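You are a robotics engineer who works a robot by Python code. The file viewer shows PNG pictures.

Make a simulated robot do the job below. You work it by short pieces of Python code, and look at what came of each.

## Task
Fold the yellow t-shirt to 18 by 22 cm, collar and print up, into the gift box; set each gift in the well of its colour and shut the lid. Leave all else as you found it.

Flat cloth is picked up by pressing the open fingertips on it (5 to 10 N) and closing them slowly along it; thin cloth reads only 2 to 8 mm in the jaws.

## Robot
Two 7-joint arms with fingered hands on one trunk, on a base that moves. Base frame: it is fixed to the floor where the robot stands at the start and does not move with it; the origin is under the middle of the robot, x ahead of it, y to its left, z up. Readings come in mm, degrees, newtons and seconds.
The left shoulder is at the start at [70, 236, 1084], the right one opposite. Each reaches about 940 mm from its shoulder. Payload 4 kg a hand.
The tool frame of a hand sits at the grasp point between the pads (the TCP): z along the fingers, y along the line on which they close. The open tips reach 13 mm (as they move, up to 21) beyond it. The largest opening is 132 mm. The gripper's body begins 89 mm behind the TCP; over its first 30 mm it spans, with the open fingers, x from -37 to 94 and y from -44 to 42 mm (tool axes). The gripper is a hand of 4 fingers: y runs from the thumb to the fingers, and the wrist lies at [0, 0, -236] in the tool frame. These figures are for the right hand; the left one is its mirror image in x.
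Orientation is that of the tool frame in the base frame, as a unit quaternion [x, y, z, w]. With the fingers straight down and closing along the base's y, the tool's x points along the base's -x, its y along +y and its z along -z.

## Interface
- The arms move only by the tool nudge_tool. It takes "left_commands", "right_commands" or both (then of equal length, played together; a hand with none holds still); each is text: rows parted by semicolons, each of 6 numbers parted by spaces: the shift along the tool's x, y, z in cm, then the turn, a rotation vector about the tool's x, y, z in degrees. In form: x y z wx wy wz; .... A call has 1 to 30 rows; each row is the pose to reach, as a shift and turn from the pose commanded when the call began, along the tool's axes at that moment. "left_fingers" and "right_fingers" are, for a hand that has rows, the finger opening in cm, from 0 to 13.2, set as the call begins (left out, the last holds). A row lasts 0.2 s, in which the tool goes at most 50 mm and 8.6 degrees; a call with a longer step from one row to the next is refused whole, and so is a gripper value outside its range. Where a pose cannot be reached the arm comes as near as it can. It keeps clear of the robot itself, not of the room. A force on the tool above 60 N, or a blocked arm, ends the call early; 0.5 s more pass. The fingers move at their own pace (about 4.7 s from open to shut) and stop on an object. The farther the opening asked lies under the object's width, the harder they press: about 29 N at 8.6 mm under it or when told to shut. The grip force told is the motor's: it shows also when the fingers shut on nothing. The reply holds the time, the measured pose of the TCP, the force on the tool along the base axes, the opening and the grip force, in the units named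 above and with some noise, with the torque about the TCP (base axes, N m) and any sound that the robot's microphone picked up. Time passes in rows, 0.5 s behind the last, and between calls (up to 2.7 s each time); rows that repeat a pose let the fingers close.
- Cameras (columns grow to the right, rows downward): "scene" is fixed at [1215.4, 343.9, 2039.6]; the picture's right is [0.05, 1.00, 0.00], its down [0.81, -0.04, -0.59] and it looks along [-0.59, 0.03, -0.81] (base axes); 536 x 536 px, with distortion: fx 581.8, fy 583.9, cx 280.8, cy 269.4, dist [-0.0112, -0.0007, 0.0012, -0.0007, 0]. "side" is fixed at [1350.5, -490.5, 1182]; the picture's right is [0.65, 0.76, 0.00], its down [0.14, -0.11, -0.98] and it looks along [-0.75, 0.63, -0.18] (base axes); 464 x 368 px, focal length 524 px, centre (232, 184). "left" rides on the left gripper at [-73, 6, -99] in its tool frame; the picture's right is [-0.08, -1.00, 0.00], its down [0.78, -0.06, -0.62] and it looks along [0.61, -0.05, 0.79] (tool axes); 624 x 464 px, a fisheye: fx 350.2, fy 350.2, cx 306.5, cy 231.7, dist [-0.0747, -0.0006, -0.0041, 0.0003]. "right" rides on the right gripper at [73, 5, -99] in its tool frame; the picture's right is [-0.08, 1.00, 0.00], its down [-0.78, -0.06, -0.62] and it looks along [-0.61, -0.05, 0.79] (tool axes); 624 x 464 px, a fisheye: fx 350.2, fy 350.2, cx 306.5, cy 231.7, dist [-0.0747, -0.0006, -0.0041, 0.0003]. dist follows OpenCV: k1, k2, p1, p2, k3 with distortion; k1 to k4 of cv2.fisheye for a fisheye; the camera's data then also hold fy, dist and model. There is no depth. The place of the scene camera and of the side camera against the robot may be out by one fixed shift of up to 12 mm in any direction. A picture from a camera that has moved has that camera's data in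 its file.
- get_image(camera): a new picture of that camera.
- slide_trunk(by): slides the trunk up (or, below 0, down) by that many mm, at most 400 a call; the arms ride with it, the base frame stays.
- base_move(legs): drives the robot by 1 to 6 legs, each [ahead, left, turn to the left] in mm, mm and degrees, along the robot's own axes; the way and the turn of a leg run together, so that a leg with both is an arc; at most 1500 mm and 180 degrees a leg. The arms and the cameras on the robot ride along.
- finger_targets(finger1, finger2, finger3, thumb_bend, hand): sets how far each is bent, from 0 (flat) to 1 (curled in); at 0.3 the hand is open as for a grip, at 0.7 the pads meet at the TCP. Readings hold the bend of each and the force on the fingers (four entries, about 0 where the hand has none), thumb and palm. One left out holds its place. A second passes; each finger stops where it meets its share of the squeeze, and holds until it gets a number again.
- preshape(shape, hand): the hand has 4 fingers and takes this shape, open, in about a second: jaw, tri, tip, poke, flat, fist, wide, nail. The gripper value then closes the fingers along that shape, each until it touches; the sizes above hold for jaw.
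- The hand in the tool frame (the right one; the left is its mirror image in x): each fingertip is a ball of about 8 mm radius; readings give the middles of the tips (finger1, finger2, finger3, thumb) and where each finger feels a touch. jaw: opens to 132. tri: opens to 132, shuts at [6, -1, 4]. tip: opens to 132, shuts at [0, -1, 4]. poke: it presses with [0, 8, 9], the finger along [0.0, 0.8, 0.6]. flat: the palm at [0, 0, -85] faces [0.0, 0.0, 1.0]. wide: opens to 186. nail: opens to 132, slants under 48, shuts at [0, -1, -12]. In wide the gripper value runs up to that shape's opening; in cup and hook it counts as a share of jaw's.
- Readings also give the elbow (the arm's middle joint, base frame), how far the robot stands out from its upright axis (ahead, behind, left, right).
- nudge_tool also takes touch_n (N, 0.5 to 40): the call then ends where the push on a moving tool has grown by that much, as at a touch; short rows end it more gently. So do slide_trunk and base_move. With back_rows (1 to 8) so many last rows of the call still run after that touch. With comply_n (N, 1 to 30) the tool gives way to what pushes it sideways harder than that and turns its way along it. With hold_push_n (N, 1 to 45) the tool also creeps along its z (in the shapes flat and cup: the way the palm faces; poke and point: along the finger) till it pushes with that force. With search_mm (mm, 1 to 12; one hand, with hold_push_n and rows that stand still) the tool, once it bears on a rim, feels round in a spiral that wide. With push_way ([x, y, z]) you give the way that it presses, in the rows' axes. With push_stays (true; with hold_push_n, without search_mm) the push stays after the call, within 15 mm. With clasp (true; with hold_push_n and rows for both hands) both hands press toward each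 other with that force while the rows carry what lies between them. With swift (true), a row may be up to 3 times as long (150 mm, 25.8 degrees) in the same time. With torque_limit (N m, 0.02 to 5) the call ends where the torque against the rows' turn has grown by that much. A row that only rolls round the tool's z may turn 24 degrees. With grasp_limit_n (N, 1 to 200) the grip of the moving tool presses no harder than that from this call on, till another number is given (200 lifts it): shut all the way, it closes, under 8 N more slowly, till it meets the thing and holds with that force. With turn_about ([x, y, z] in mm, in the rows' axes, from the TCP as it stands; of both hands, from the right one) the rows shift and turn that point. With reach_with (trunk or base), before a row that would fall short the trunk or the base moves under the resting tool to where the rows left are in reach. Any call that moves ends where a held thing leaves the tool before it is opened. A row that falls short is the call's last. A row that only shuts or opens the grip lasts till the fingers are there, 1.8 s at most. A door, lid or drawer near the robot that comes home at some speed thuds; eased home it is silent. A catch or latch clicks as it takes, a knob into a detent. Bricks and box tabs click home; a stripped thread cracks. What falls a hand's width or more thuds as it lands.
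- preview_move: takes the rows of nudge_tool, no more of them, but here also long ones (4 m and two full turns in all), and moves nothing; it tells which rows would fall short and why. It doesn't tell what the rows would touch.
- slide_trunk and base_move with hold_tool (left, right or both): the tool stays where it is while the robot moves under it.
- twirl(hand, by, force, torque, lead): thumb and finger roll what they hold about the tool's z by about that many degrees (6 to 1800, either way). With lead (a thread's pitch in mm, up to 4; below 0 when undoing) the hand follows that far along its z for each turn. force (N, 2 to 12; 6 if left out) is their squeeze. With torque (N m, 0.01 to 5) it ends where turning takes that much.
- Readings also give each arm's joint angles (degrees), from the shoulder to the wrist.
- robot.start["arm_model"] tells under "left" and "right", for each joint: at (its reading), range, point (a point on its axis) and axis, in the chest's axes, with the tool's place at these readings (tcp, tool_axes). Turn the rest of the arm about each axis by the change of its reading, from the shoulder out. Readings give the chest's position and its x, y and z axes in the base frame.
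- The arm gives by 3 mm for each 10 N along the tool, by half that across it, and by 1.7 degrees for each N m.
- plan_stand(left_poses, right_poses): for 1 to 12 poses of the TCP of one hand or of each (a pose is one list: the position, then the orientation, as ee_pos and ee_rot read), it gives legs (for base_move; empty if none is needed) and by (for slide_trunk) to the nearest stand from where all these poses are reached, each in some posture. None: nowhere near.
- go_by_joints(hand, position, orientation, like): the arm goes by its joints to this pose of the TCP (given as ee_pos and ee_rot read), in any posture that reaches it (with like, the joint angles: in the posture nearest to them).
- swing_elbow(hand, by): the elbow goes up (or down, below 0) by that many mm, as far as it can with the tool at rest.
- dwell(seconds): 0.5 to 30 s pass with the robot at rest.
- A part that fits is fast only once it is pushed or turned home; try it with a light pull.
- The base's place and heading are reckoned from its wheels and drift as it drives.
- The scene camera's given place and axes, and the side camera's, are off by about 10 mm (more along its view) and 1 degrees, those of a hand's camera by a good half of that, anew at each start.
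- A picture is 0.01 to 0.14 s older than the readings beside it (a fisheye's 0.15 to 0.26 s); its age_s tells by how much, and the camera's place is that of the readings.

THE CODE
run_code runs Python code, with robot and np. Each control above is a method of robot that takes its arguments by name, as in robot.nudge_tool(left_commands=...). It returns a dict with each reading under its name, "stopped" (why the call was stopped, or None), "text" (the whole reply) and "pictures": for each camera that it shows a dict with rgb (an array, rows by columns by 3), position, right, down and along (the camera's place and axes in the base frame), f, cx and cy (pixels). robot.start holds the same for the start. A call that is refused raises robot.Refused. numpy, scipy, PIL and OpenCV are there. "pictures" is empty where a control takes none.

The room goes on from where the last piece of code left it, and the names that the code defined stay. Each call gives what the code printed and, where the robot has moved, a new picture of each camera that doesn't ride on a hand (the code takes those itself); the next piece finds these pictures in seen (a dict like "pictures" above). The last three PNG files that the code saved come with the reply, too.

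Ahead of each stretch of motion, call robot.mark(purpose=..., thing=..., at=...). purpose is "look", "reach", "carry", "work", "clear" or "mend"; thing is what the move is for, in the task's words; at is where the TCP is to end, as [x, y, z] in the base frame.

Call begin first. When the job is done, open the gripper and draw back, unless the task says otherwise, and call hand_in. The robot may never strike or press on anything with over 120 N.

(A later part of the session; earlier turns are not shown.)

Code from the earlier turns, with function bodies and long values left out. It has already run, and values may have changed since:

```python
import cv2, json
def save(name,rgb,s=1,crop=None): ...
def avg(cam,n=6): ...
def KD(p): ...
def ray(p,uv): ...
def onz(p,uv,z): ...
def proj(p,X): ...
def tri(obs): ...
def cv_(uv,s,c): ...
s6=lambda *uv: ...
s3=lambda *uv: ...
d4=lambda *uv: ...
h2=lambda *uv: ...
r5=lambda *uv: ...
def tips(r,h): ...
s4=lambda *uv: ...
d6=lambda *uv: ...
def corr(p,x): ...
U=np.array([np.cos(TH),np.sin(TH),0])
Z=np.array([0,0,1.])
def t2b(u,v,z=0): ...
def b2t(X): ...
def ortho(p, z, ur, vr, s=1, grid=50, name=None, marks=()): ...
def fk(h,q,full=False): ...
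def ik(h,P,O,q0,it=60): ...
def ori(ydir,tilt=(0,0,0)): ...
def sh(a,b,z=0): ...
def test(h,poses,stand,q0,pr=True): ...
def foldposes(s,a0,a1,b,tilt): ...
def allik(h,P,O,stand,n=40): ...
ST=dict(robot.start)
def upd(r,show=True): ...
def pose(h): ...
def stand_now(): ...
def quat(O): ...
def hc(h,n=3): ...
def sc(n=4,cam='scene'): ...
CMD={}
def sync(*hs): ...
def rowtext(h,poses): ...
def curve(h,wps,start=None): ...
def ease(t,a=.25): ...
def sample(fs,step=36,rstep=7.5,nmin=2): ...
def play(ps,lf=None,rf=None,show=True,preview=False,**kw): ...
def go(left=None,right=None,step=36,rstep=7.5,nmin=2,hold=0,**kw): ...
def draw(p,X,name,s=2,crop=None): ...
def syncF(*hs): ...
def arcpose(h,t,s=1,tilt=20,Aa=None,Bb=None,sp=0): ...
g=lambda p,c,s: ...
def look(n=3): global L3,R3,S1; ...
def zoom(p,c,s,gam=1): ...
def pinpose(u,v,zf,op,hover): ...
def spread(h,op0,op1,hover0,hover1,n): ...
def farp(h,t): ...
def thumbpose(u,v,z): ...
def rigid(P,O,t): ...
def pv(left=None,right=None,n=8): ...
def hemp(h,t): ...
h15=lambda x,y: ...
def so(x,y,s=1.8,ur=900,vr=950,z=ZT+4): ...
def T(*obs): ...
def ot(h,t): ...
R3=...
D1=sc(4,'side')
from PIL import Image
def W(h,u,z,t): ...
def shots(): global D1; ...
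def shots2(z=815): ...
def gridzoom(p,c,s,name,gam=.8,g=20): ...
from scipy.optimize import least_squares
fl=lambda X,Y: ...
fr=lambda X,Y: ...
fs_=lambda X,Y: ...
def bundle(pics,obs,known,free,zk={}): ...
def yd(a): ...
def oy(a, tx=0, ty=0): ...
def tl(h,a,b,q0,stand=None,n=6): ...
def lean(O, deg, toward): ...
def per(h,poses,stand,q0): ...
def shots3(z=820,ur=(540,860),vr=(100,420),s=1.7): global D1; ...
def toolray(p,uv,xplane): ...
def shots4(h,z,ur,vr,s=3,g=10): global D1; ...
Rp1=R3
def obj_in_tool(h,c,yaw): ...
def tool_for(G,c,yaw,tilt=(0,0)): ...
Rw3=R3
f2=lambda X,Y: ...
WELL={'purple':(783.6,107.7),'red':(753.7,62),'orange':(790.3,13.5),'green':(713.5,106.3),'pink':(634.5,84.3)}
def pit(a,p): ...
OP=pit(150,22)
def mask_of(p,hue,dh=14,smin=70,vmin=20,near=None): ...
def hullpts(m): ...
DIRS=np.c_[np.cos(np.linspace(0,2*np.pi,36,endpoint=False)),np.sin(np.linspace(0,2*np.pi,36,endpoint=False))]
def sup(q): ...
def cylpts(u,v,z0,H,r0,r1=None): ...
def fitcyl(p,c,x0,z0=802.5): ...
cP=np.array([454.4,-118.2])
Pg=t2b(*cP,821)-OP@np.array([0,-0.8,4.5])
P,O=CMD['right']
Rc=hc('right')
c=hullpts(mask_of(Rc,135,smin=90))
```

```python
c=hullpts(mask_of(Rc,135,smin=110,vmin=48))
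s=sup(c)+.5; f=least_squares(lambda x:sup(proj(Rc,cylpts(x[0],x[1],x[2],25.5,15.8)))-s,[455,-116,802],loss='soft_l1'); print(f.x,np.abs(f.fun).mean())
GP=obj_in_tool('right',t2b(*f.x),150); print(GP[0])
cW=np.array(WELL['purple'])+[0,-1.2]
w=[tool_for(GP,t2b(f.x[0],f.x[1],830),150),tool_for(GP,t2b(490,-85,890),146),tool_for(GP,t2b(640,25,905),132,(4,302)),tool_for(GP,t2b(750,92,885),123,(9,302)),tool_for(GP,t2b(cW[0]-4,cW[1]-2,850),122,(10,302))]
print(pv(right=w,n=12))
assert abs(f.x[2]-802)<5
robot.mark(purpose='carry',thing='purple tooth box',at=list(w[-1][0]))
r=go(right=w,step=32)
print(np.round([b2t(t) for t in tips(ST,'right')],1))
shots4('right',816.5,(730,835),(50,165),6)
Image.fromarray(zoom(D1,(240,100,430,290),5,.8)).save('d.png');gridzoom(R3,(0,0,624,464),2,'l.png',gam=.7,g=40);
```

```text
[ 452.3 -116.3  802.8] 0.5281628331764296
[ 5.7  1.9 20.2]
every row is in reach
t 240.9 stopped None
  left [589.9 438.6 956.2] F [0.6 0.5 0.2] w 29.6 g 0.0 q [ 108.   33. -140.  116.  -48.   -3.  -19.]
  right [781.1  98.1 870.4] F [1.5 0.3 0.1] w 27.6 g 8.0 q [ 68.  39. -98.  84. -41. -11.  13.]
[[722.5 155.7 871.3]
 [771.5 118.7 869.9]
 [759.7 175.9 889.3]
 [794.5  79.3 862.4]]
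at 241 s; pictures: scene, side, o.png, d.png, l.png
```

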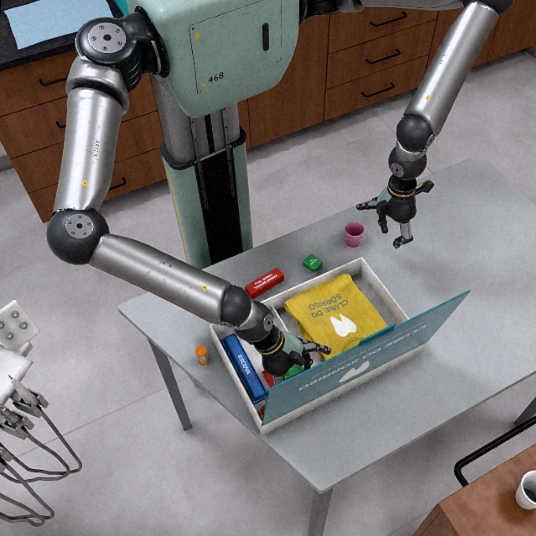

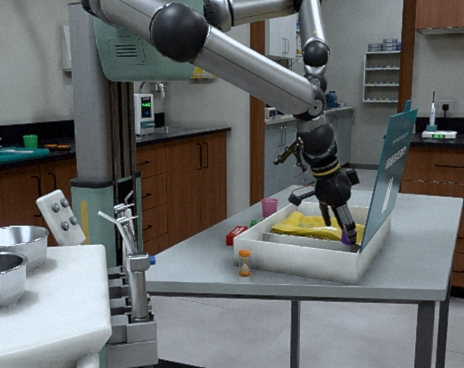

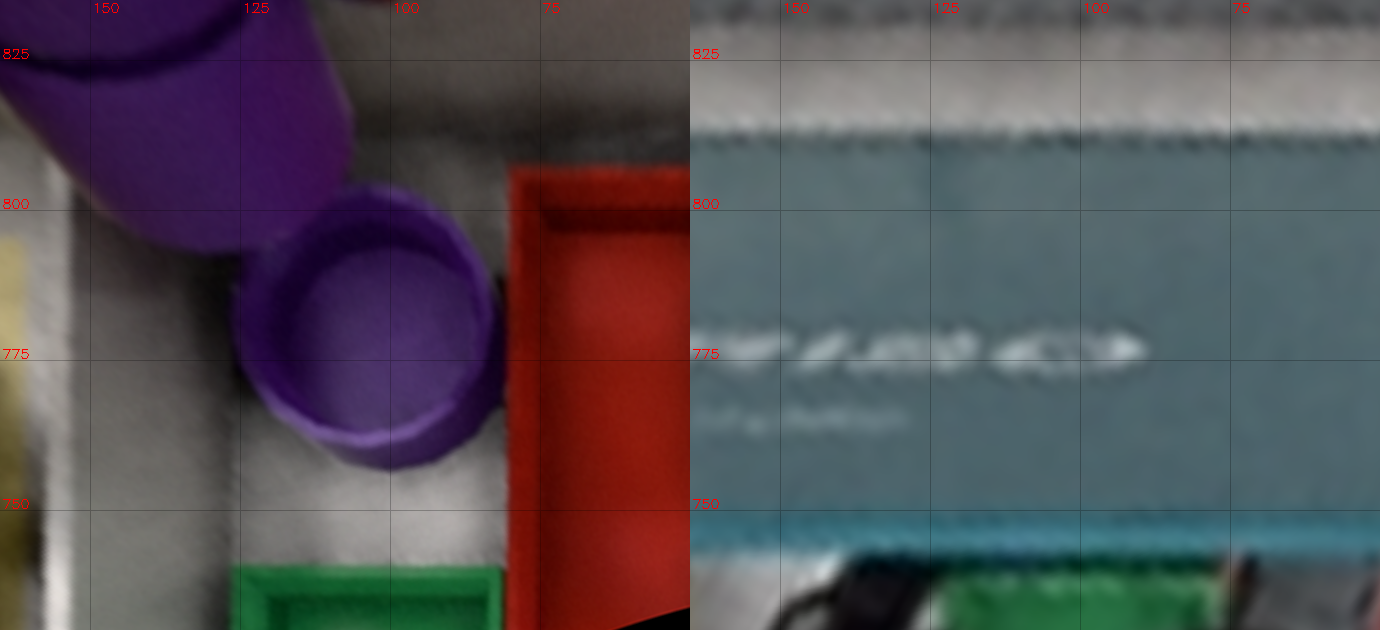

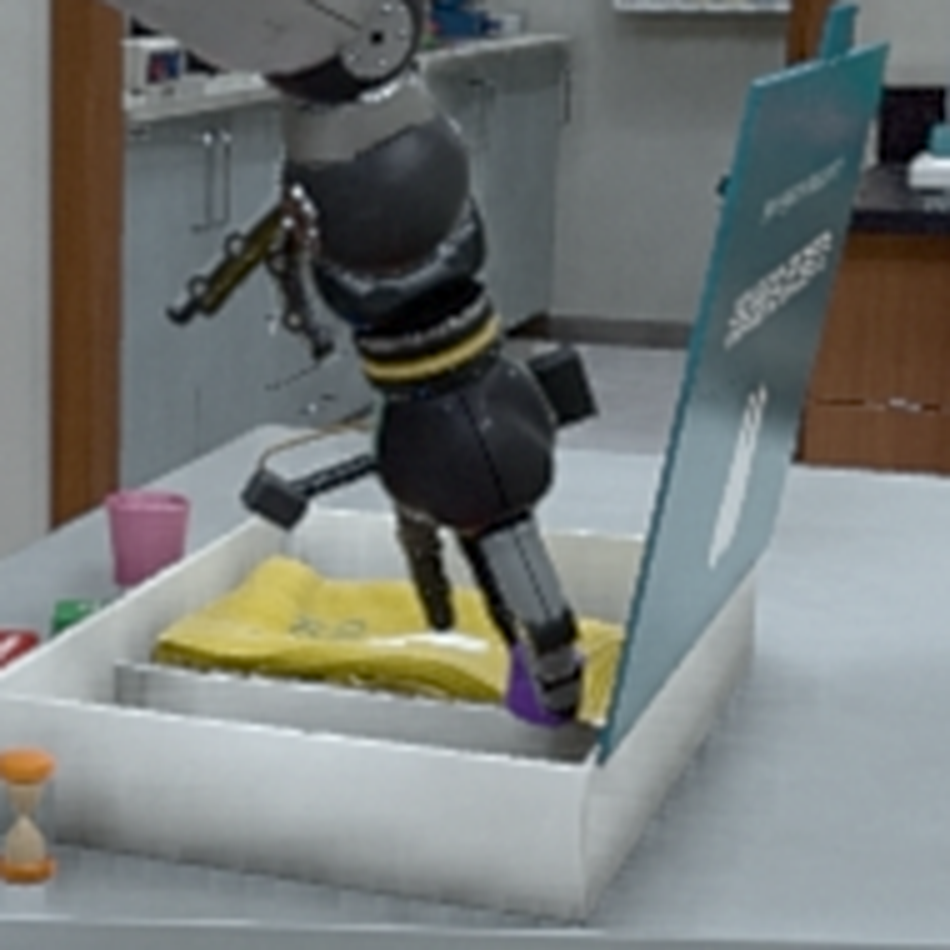

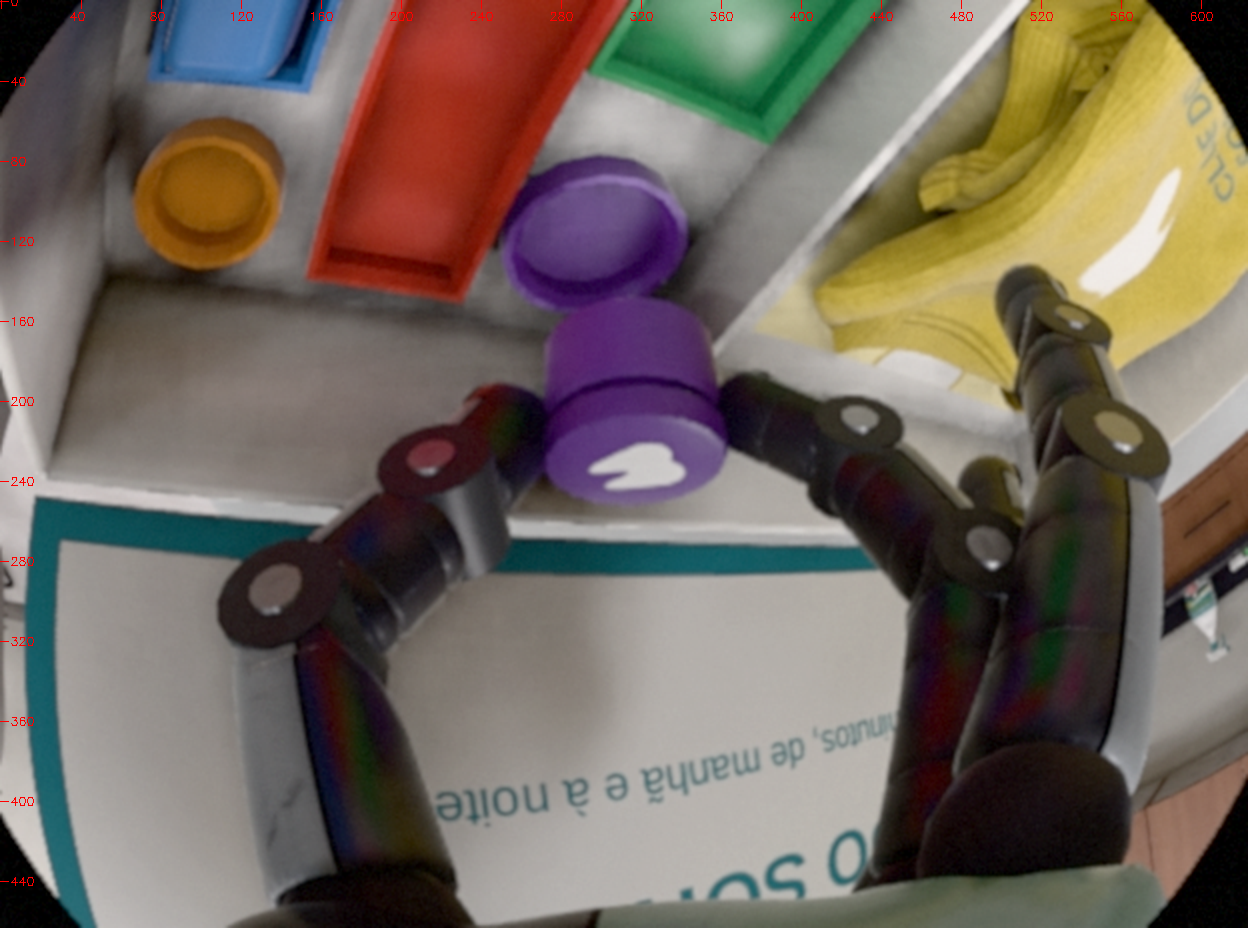

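```python
Rw4=R3
print(b2t(R3['position']))
for nm,a,b in[('green far-left',(468,567),(769,143)),('red far-left',(273,482),(463,301)),('red far-right',(237,388),(306,279)),('green far-right',(440,465),(590,75)),('blue far-left',(345,340),(308,92))]:
    print(nm,T((Rw3,f2(*a)),(Rw4,f2(*b))))
ims=[ortho(Rw4,z,(750,815),(70,135),7,grid=5) for z in(816.5,813)]+[ortho(Rw3,z,(750,815),(70,135),7,grid=5) for z in(816.5,813)]
Image.fromarray((255*(np.vstack([np.hstack(ims[:2]),np.hstack(ims[2:])])/255)**.7).astype(np.uint8)).save('o.png')
```

```text
[695.1  36.3 936.4]
green far-left (array([726.5,  99.8, 851.7]), [0.6, 0.6])
red far-left (array([807. ,  80.6, 817.8]), [1.2, 1.2])
red far-right (array([808.8,  41.4, 815.3]), [0.4, 0.4])
green far-right (array([737.7,  80.3, 821.4]), [1.3, 1.3])
blue far-left (array([758.2,  31.5, 817. ]), [0.1, 0.1])
at 241 s; pictures: o.png
```

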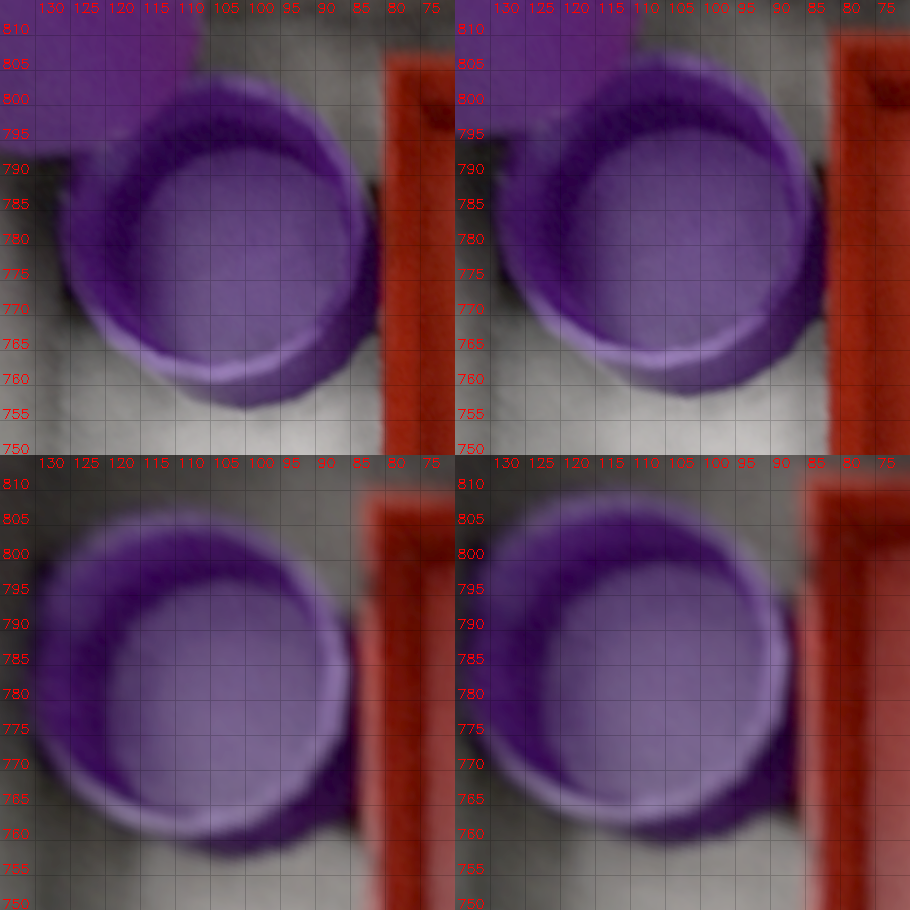

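```python
cW=(783.2,104.8)
robot.mark(purpose='carry',thing='purple tooth box',at=list(tool_for(GP,t2b(*cW,810),122,(10,302))[0]))
r=go(right=[tool_for(GP,t2b(cW[0]-1,cW[1]-.5,836),122,(10,302)),tool_for(GP,t2b(*cW,824),122,(10,302))],step=12)
r=go(right=[tool_for(GP,t2b(*cW,807),122,(10,302))],step=3.5,touch_n=2)
P,O=pose('right'); print(b2t(P+O@GP[0])); print(ST['right_finger forces'],ST.get('right_touch')); print(np.round([b2t(t) for t in tips(ST,'right')],1))
Rc=hc('right'); gridzoom(Rc,(130,40,530,340),3,'l.png',gam=.65,g=40);
```

```text
t 241.9 stopped None
  left [589.9 438.6 956.2] F [0.7 0.5 0.1] w 29.6 g 0.0 q [ 108.   33. -140.  116.  -48.   -3.  -19.]
  right [784.4  98.2 844.3] F [1.3 0.6 0.2] w 27.6 g 8.4 q [ 66.  37. -99.  80. -38. -10.  10.]
t 243.6 stopped stopped in row 6 (right hand): the force on the tool changed by as much as was asked; the commanded pose now lies on the row's line, as far along as the tool got
  left [590.  438.5 956. ] F [0.7 0.7 0.1] w 29.6 g 0.0 q [ 108.   33. -140.  116.  -48.   -2.  -19.]
  right [784.8  99.  832.6] F [1.  0.5 0.6] w 28.0 g 8.2 q [  65.   36. -101.   78.  -37.   -9.   10.]
[784.  104.8 812.3]
[0.0, 8.4, 0.0, 0.1, 8.3, 0.1] [None, [-0.4, 17.2, 6.8], None, [-1.6, -16.4, 5.0]]
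[[726.1 156.7 833.5]
 [773.9 119.8 831.7]
 [763.4 176.8 851.5]
 [797.8  81.4 825.2]]
at 244 s; pictures: scene, side, l.png
```

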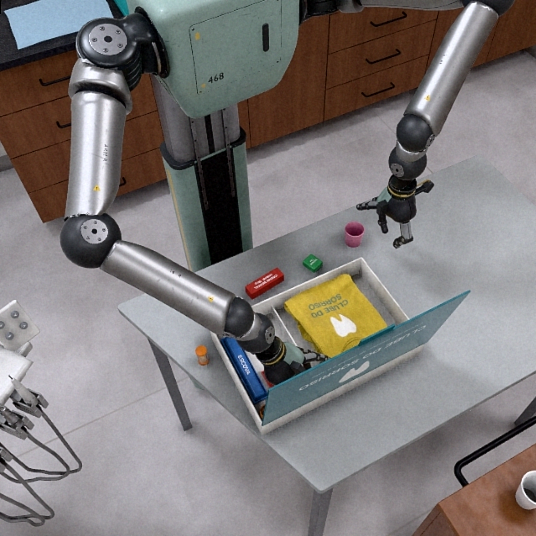

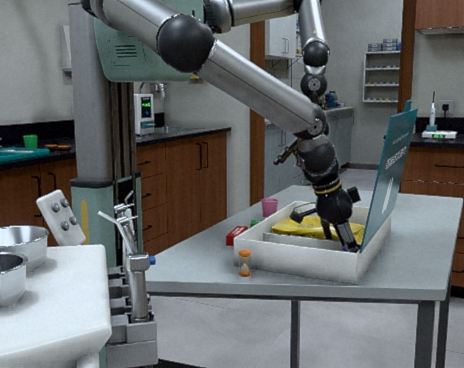

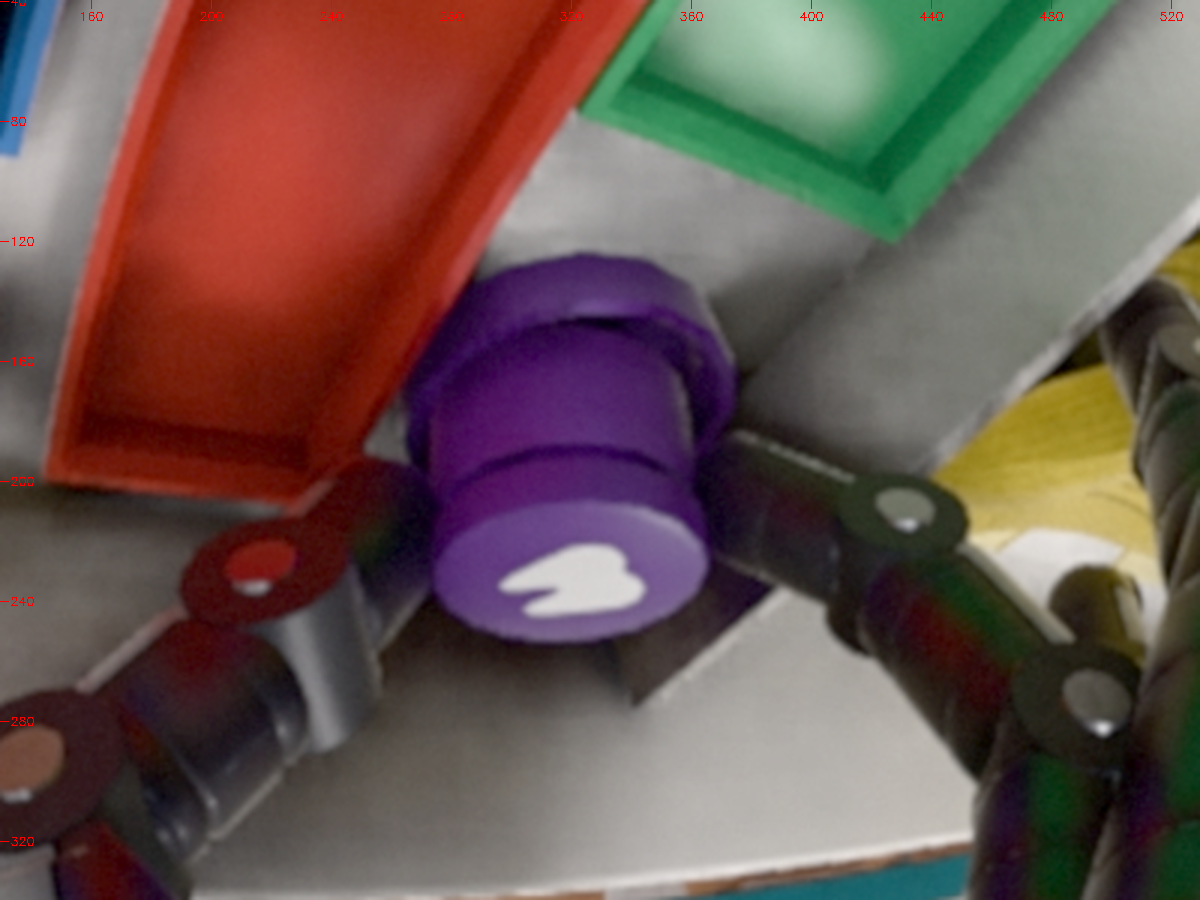

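```python
sync('right'); P,O=CMD['right']
robot.mark(purpose='clear',thing='purple tooth box',at=list(t2b(730,95,905)))
r=play({'right':[(P,O),(P,O),(P+.5*Z,O),(P+1*Z,O)]},rf=39)
print(ST['right_finger forces'])
r=go(right=[(P+22*Z-2*U,O),(P+45*Z-14*U,lean(O,2,122)),(t2b(730,100,905),pit(135,18))],step=20)
shots4('right',830,(690,835),(0,165),4)
gridzoom(R3,(0,0,624,464),2,'l.png',gam=.7,g=40);
```

```text
t 245.7 stopped None
  left [589.9 438.6 956.2] F [0.6 0.6 0.2] w 29.6 g 0.1 q [ 108.   33. -140.  116.  -48.   -2.  -19.]
  right [784.5  98.6 833.8] F [1.5 0.3 0.5] w 38.8 g 0.1 q [  66.   36. -101.   78.  -37.   -9.   10.]
[0.0, 0.0, 0.0, 0.0, 0.1, 0.1]
t 247.7 stopped None
  left [589.8 438.6 956.2] F [0.8 0.6 0.1] w 29.6 g 0.1 q [ 108.   33. -140.  116.  -48.   -2.  -19.]
  right [730.3  99.9 905.8] F [1.3 0.3 0.2] w 38.8 g 0.1 q [  74.   40. -102.   98.  -51.  -19.   11.]
at 248 s; pictures: scene, side, o.png, d.png, l.png
```

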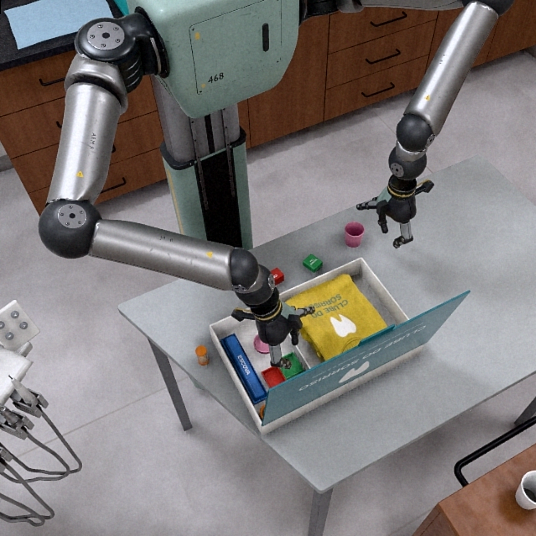

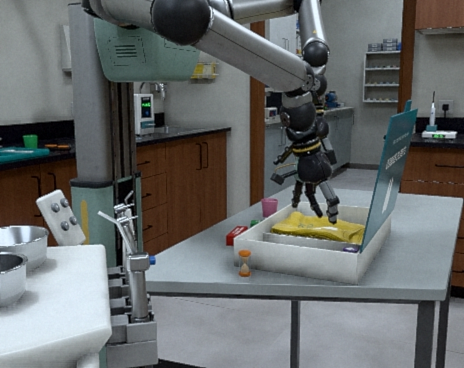

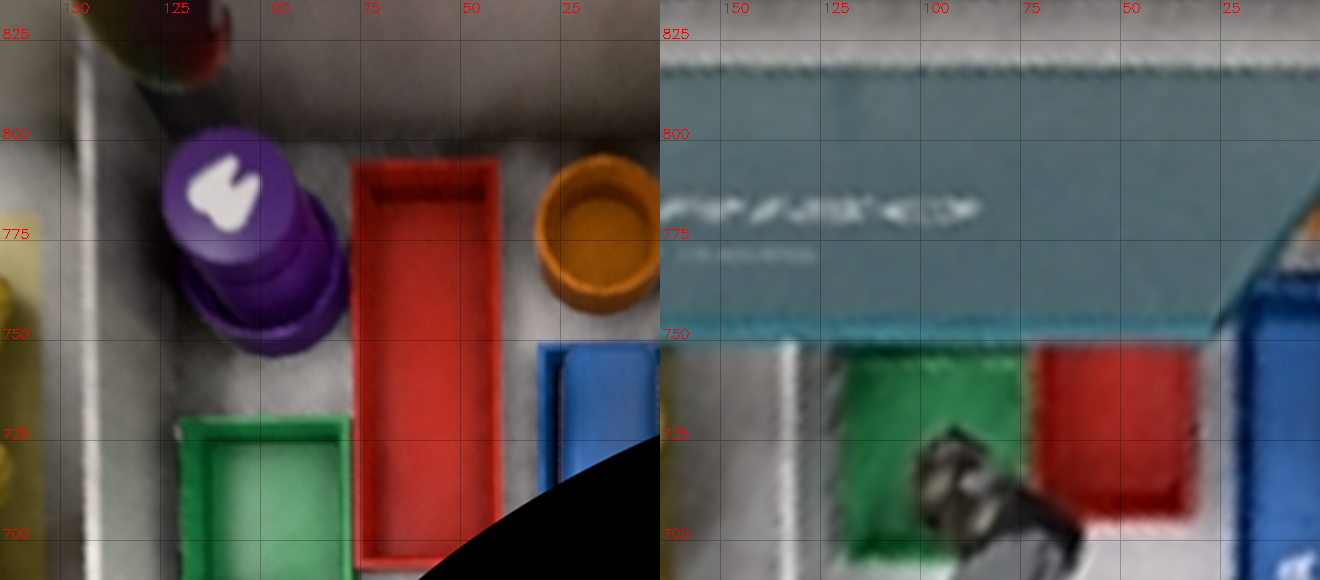

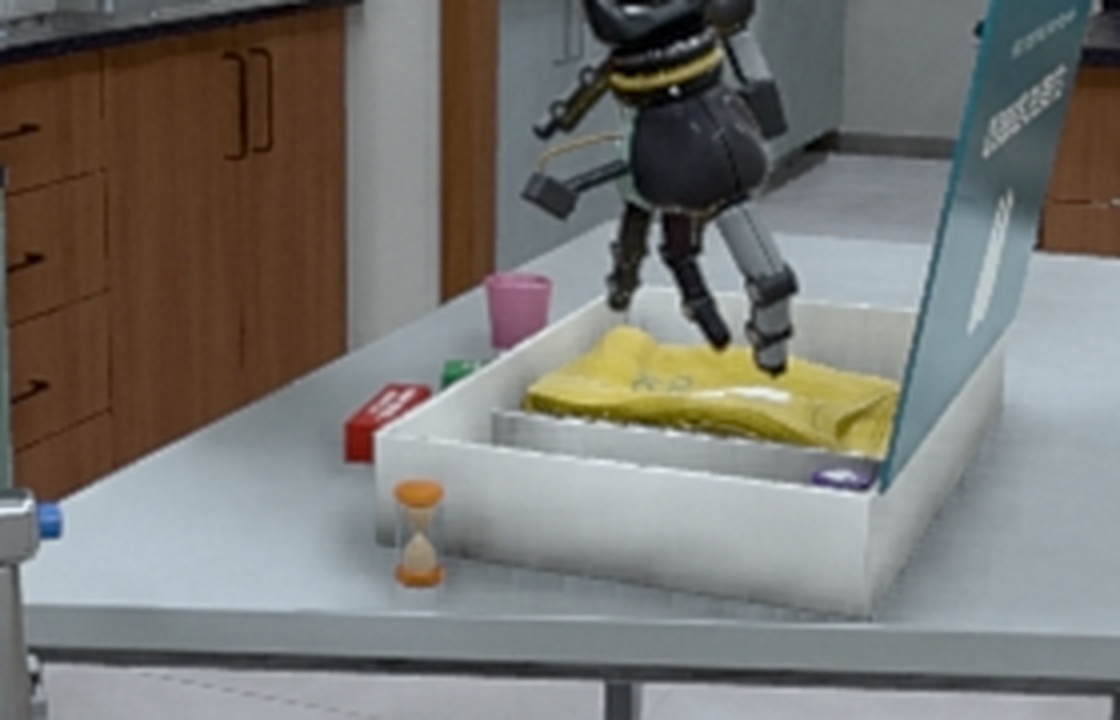

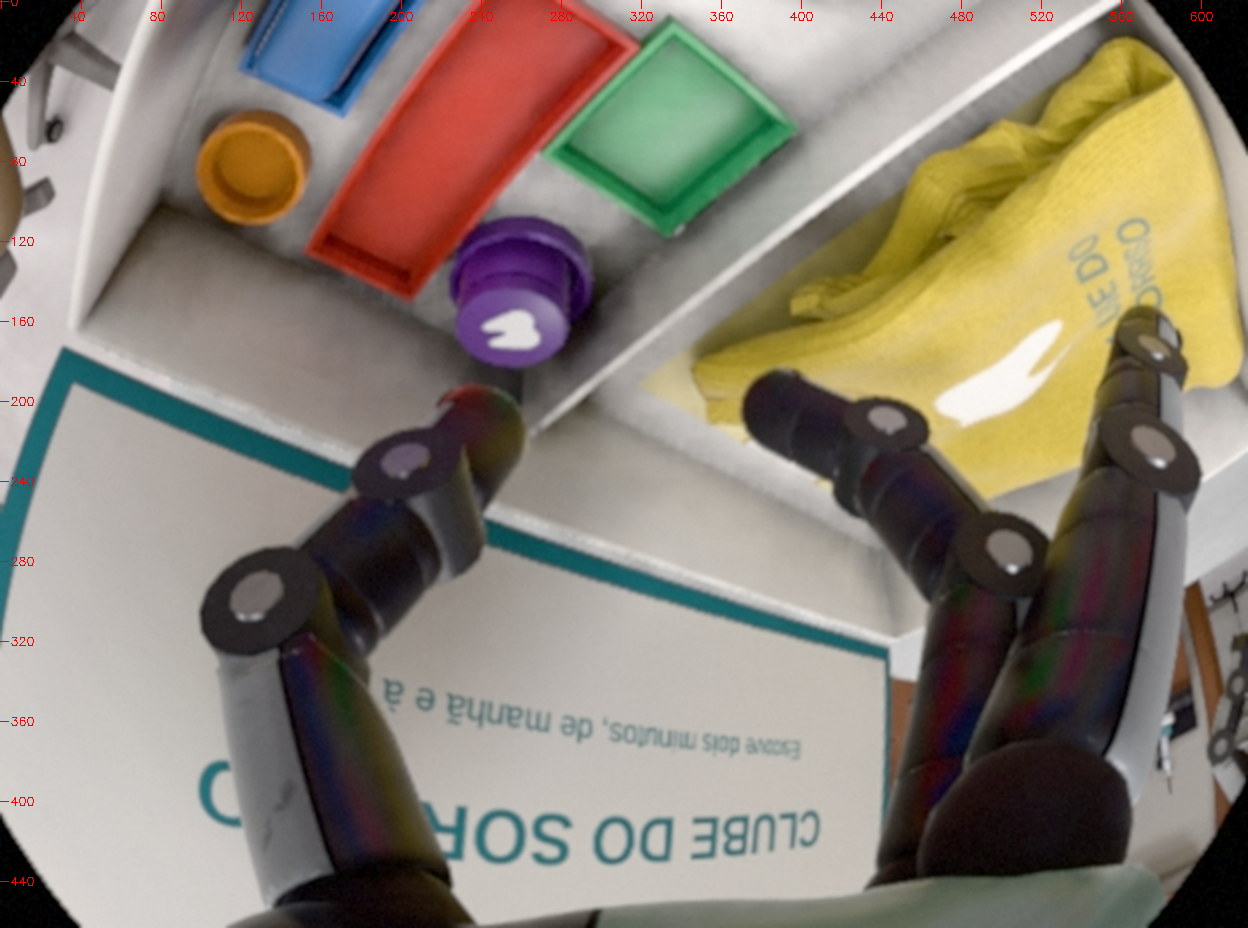

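```python
Rw5=R3
OH=lean(oy(185),4,185)
w=[(t2b(665,15,915),pit(165,6)),(t2b(604,-62,888),OH)]
print(pv(right=w))
robot.mark(purpose='reach',thing='orange hourglass',at=list(w[-1][0]))
r=go(right=w,step=32,rf=42)
shots4('right',852,(570,640),(-100,-25),7)
c=hullpts(mask_of(R3,13,dh=8,smin=150)); 
```

```text
every row is in reach
t 250.2 stopped None
  left [590.  438.2 956.1] F [0.7 0.3 0.1] w 29.6 g 0.2 q [ 108.   33. -140.  116.  -48.   -2.  -19.]
  right [603.8 -62.3 888.8] F [ 0.5 -0.1 -0.2] w 40.4 g 0.1 q [  81.   57. -117.  115.  -58.  -21.  -37.]
at 250 s; pictures: scene, side, o.png, d.png, l.png
```

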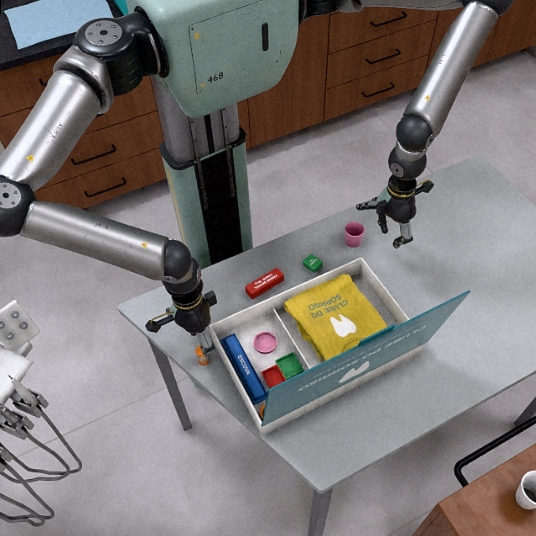

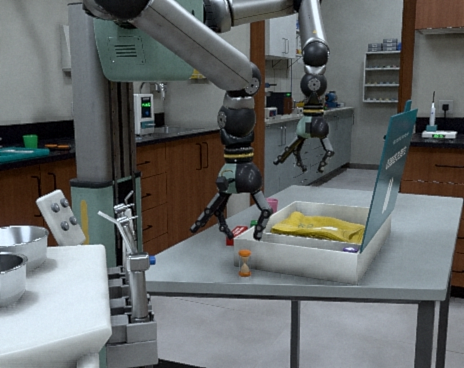

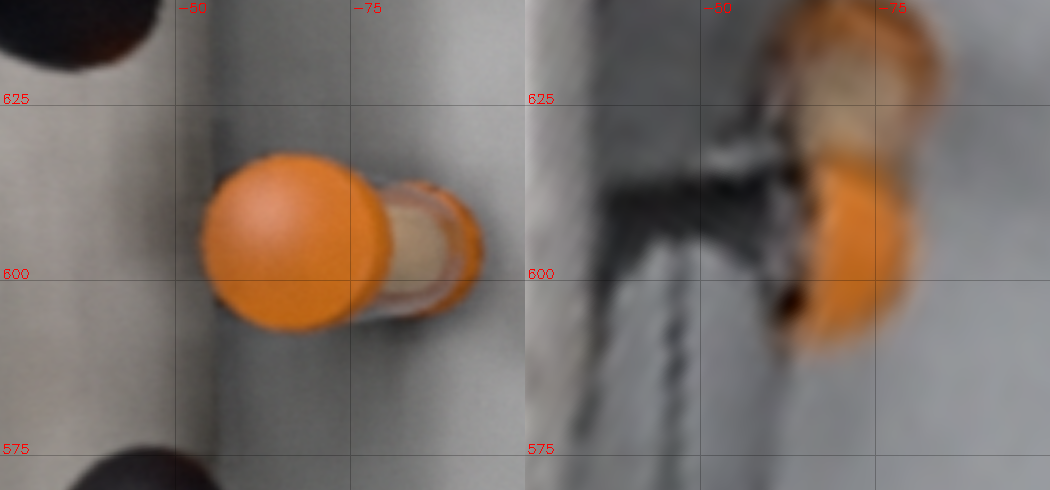

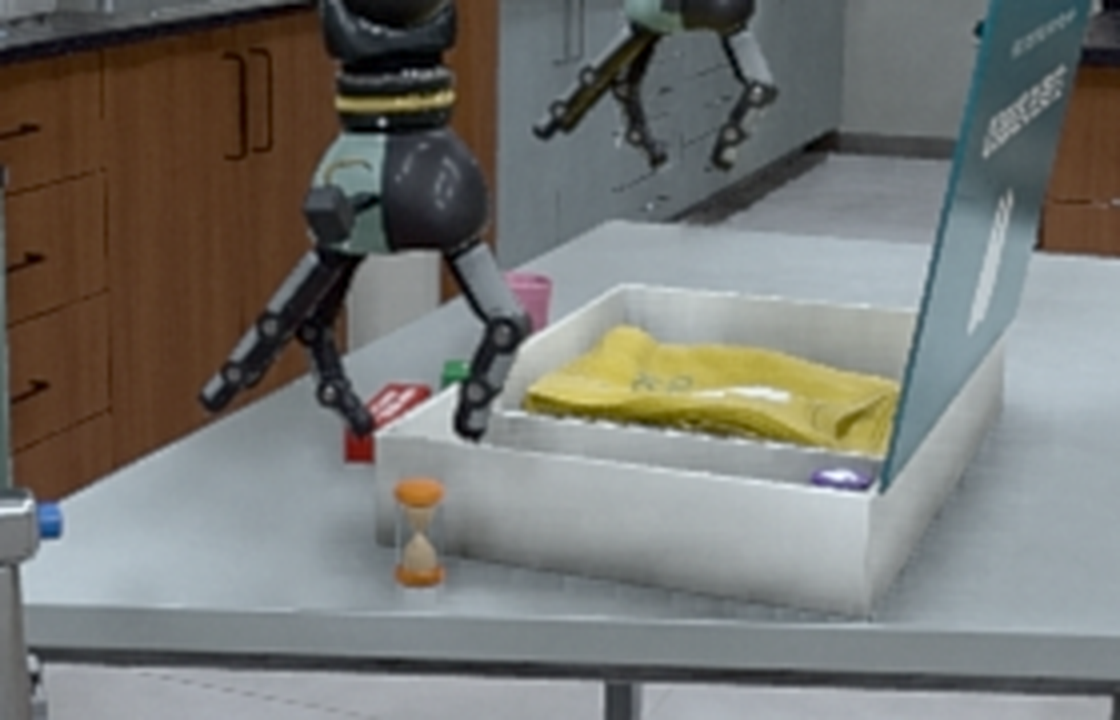

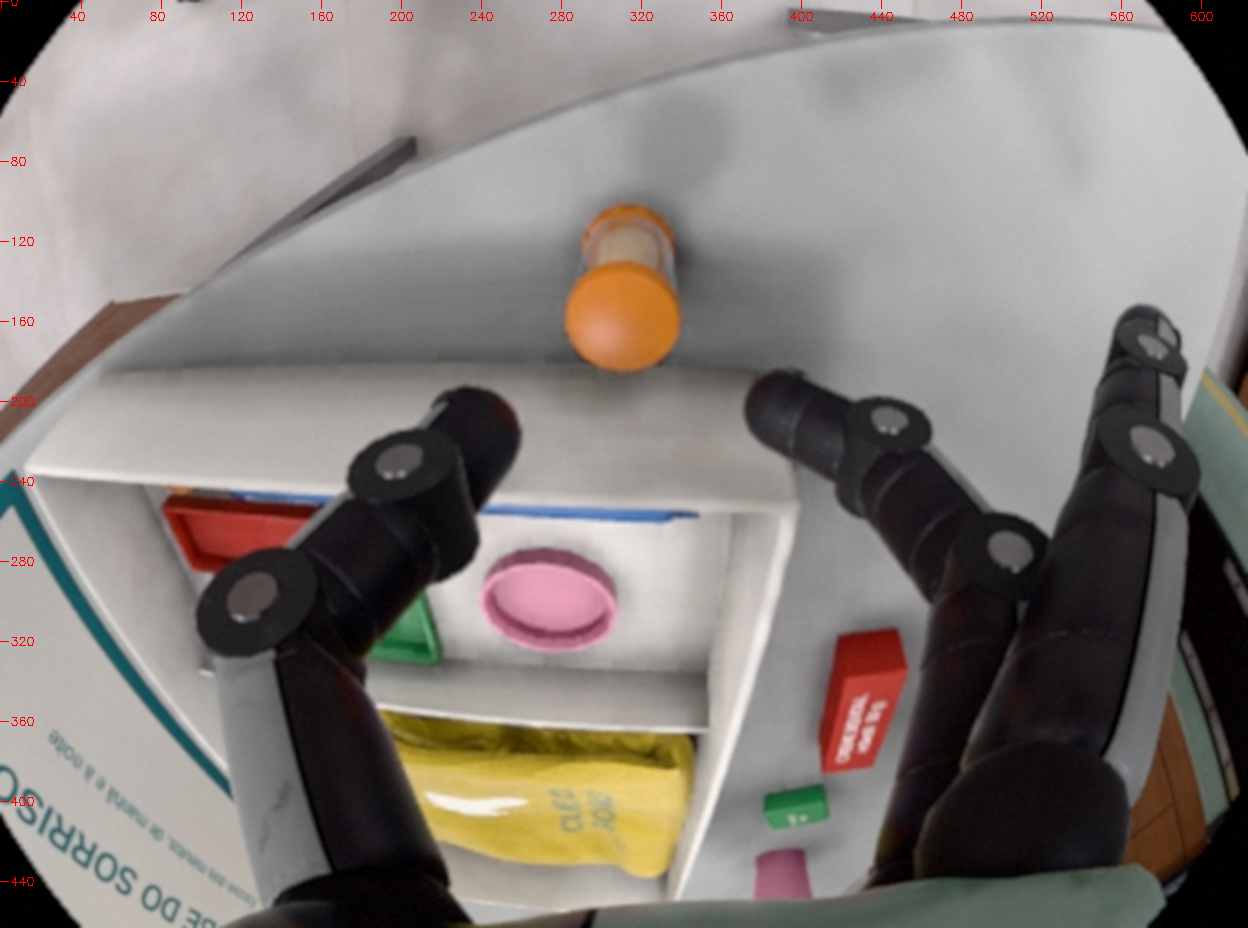

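```python
cH=np.array([605.3,-66.4])
Pg=t2b(cH[0]+2.4,cH[1]+.2,846.3)-OH@np.array([0,-0.8,4.7])
robot.mark(purpose='reach',thing='orange hourglass',at=list(Pg))
r=go(right=[(Pg+16*Z,OH),(Pg,OH)],step=14,rf=37)
print(np.round([b2t(t) for t in tips(ST,'right')],1))
P,O=CMD['right']
r=play({'right':[(P,O)]*4},rf=12,grasp_limit_n=7)
print(ST['right_finger forces'],ST['right_fingertips'],ST.get('right_touch'))
Rc=hc('right'); a=ortho(Rc,852,(570,640),(-110,-35),8,grid=5); b=ortho(Rc,802.5,(570,640),(-110,-35),8,grid=5); Image.fromarray(np.hstack([a,b])).save('o.png')
gridzoom(Rc,(130,80,490,340),3,'l.png',gam=.8,g=40);
```

```text
t 251.5 stopped None
  left [589.8 438.2 956.3] F [0.7 0.4 0. ] w 29.6 g 0.0 q [ 108.   33. -140.  116.  -48.   -2.  -19.]
  right [605.8 -67.2 851.9] F [0.2 0.  0.4] w 36.0 g 0.1 q [  76.   56. -118.  109.  -52.  -22.  -41.]
[[507.9 -98.6 855.9]
 [581.  -69.6 845.7]
 [502.5 -52.5 857.2]
 [634.1 -64.8 849.9]]
t 253.2 stopped None
  left [589.9 438.1 956.3] F [0.6 0.5 0. ] w 29.6 g 0.1 q [ 108.   33. -140.  116.  -48.   -2.  -19.]
  right [606.1 -66.9 851. ] F [0.8 0.2 0.6] w 22.0 g 6.9 q [  76.   56. -118.  109.  -52.  -22.  -41.]
[0.0, 6.5, 0.1, 0.0, 6.4, 0.0] [[22.7, 86.7, 0.0], [-0.1, 17.4, 5.1], [-23.7, 81.3, 1.9], [0.0, -20.9, 2.9]] [None, [-1.2, 12.5, 4.9], None, [-1.2, -12.9, 3.1]]
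at 253 s; pictures: scene, side, o.png, l.png
```

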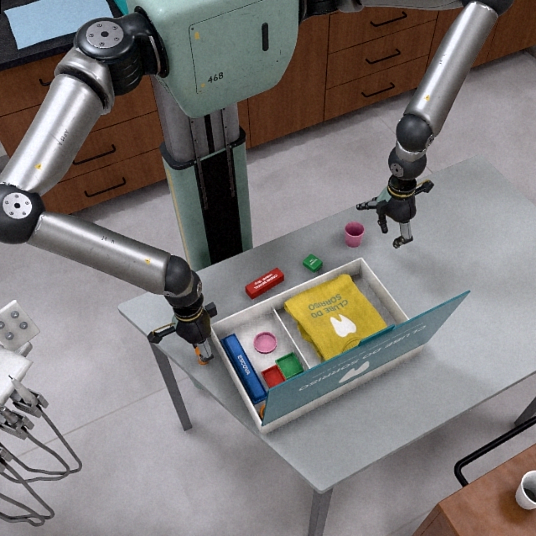

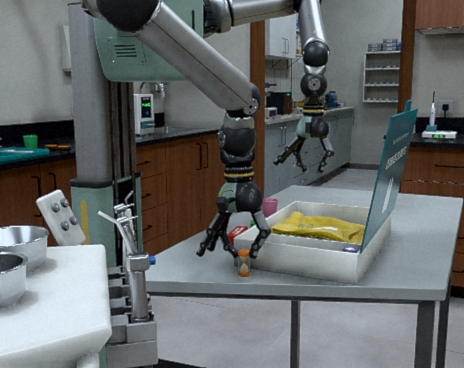

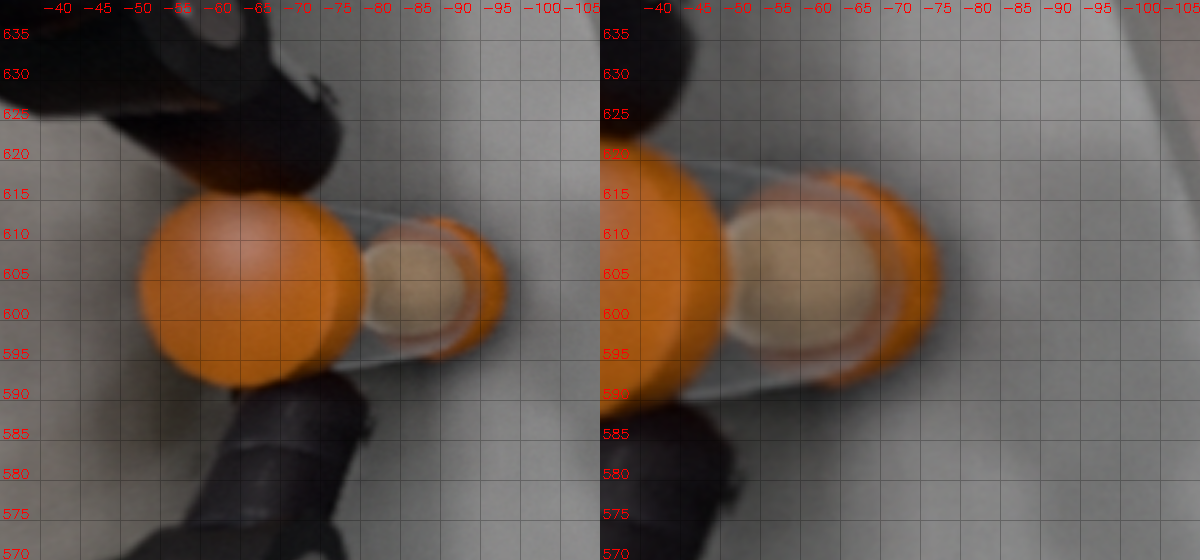

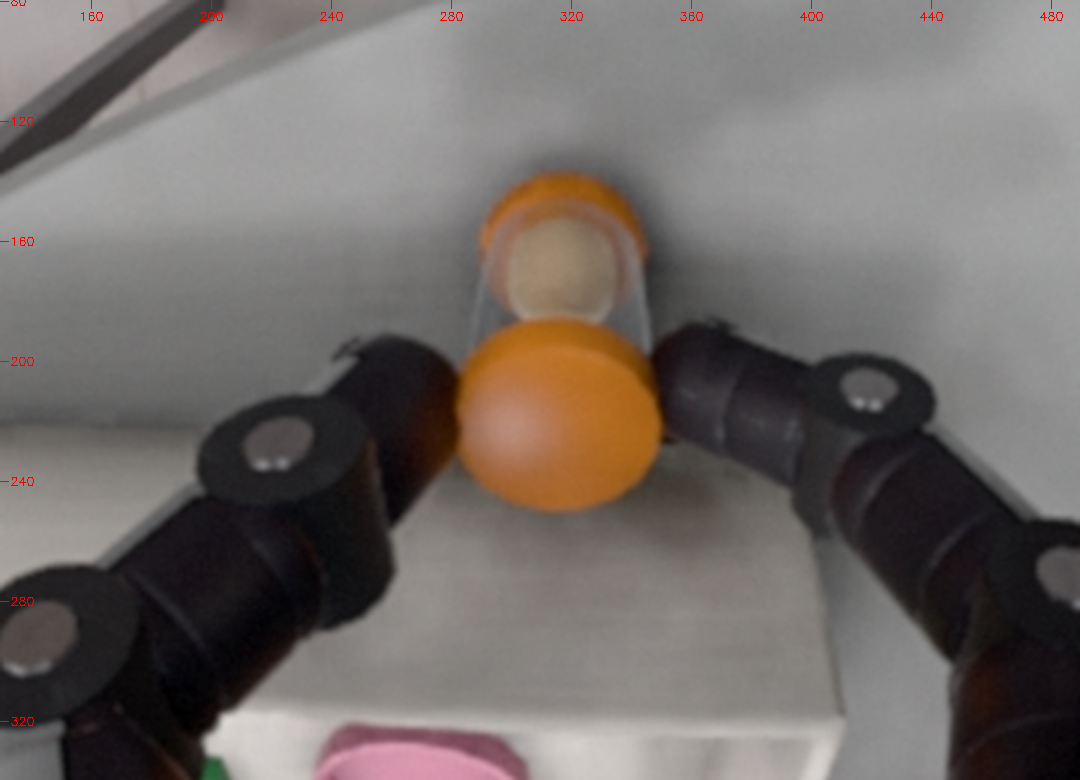

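```python
GH=obj_in_tool('right',t2b(605.2,-65,802.5),185); print(GH[0])
w=[tool_for(GH,t2b(605.2,-66,840),185),tool_for(GH,t2b(625,-55,882),182),tool_for(GH,t2b(710,0,890),170,(3,160)),tool_for(GH,t2b(778,13,868),161,(6,160)),tool_for(GH,t2b(786,13,838),160,(6,160))]
print(pv(right=w,n=12))
robot.mark(purpose='carry',thing='orange hourglass',at=list(w[-1][0]))
r=go(right=w,step=30)
print(np.round([b2t(t) for t in tips(ST,'right')],1), b2t(R3['position']))
shots4('right',815.5,(755,835),(-25,55),8)
Image.fromarray(zoom(D1,(240,100,430,290),5,.8)).save('d.png');gridzoom(R3,(0,0,624,464),2,'l.png',gam=.7,g=40);
```

```text
[-2.   3.8 48.4]
every row is in reach
t 256.7 stopped None
  left [589.8 438.6 956.2] F [0.4 0.5 0. ] w 29.6 g 0.2 q [ 108.   33. -140.  117.  -48.   -2.  -19.]
  right [781.4  12.2 886.2] F [ 0.3 -0.3  0.2] w 22.0 g 7.0 q [  80.   32. -110.   80.  -61.  -13.  -17.]
[[701.5  16.8 870. ]
 [766.1  17.9 878.3]
 [719.1  59.7 869.3]
 [801.2   4.9 886.8]] [ 599.2 -135.6  989.7]
at 257 s; pictures: scene, side, o.png, d.png, l.png
```

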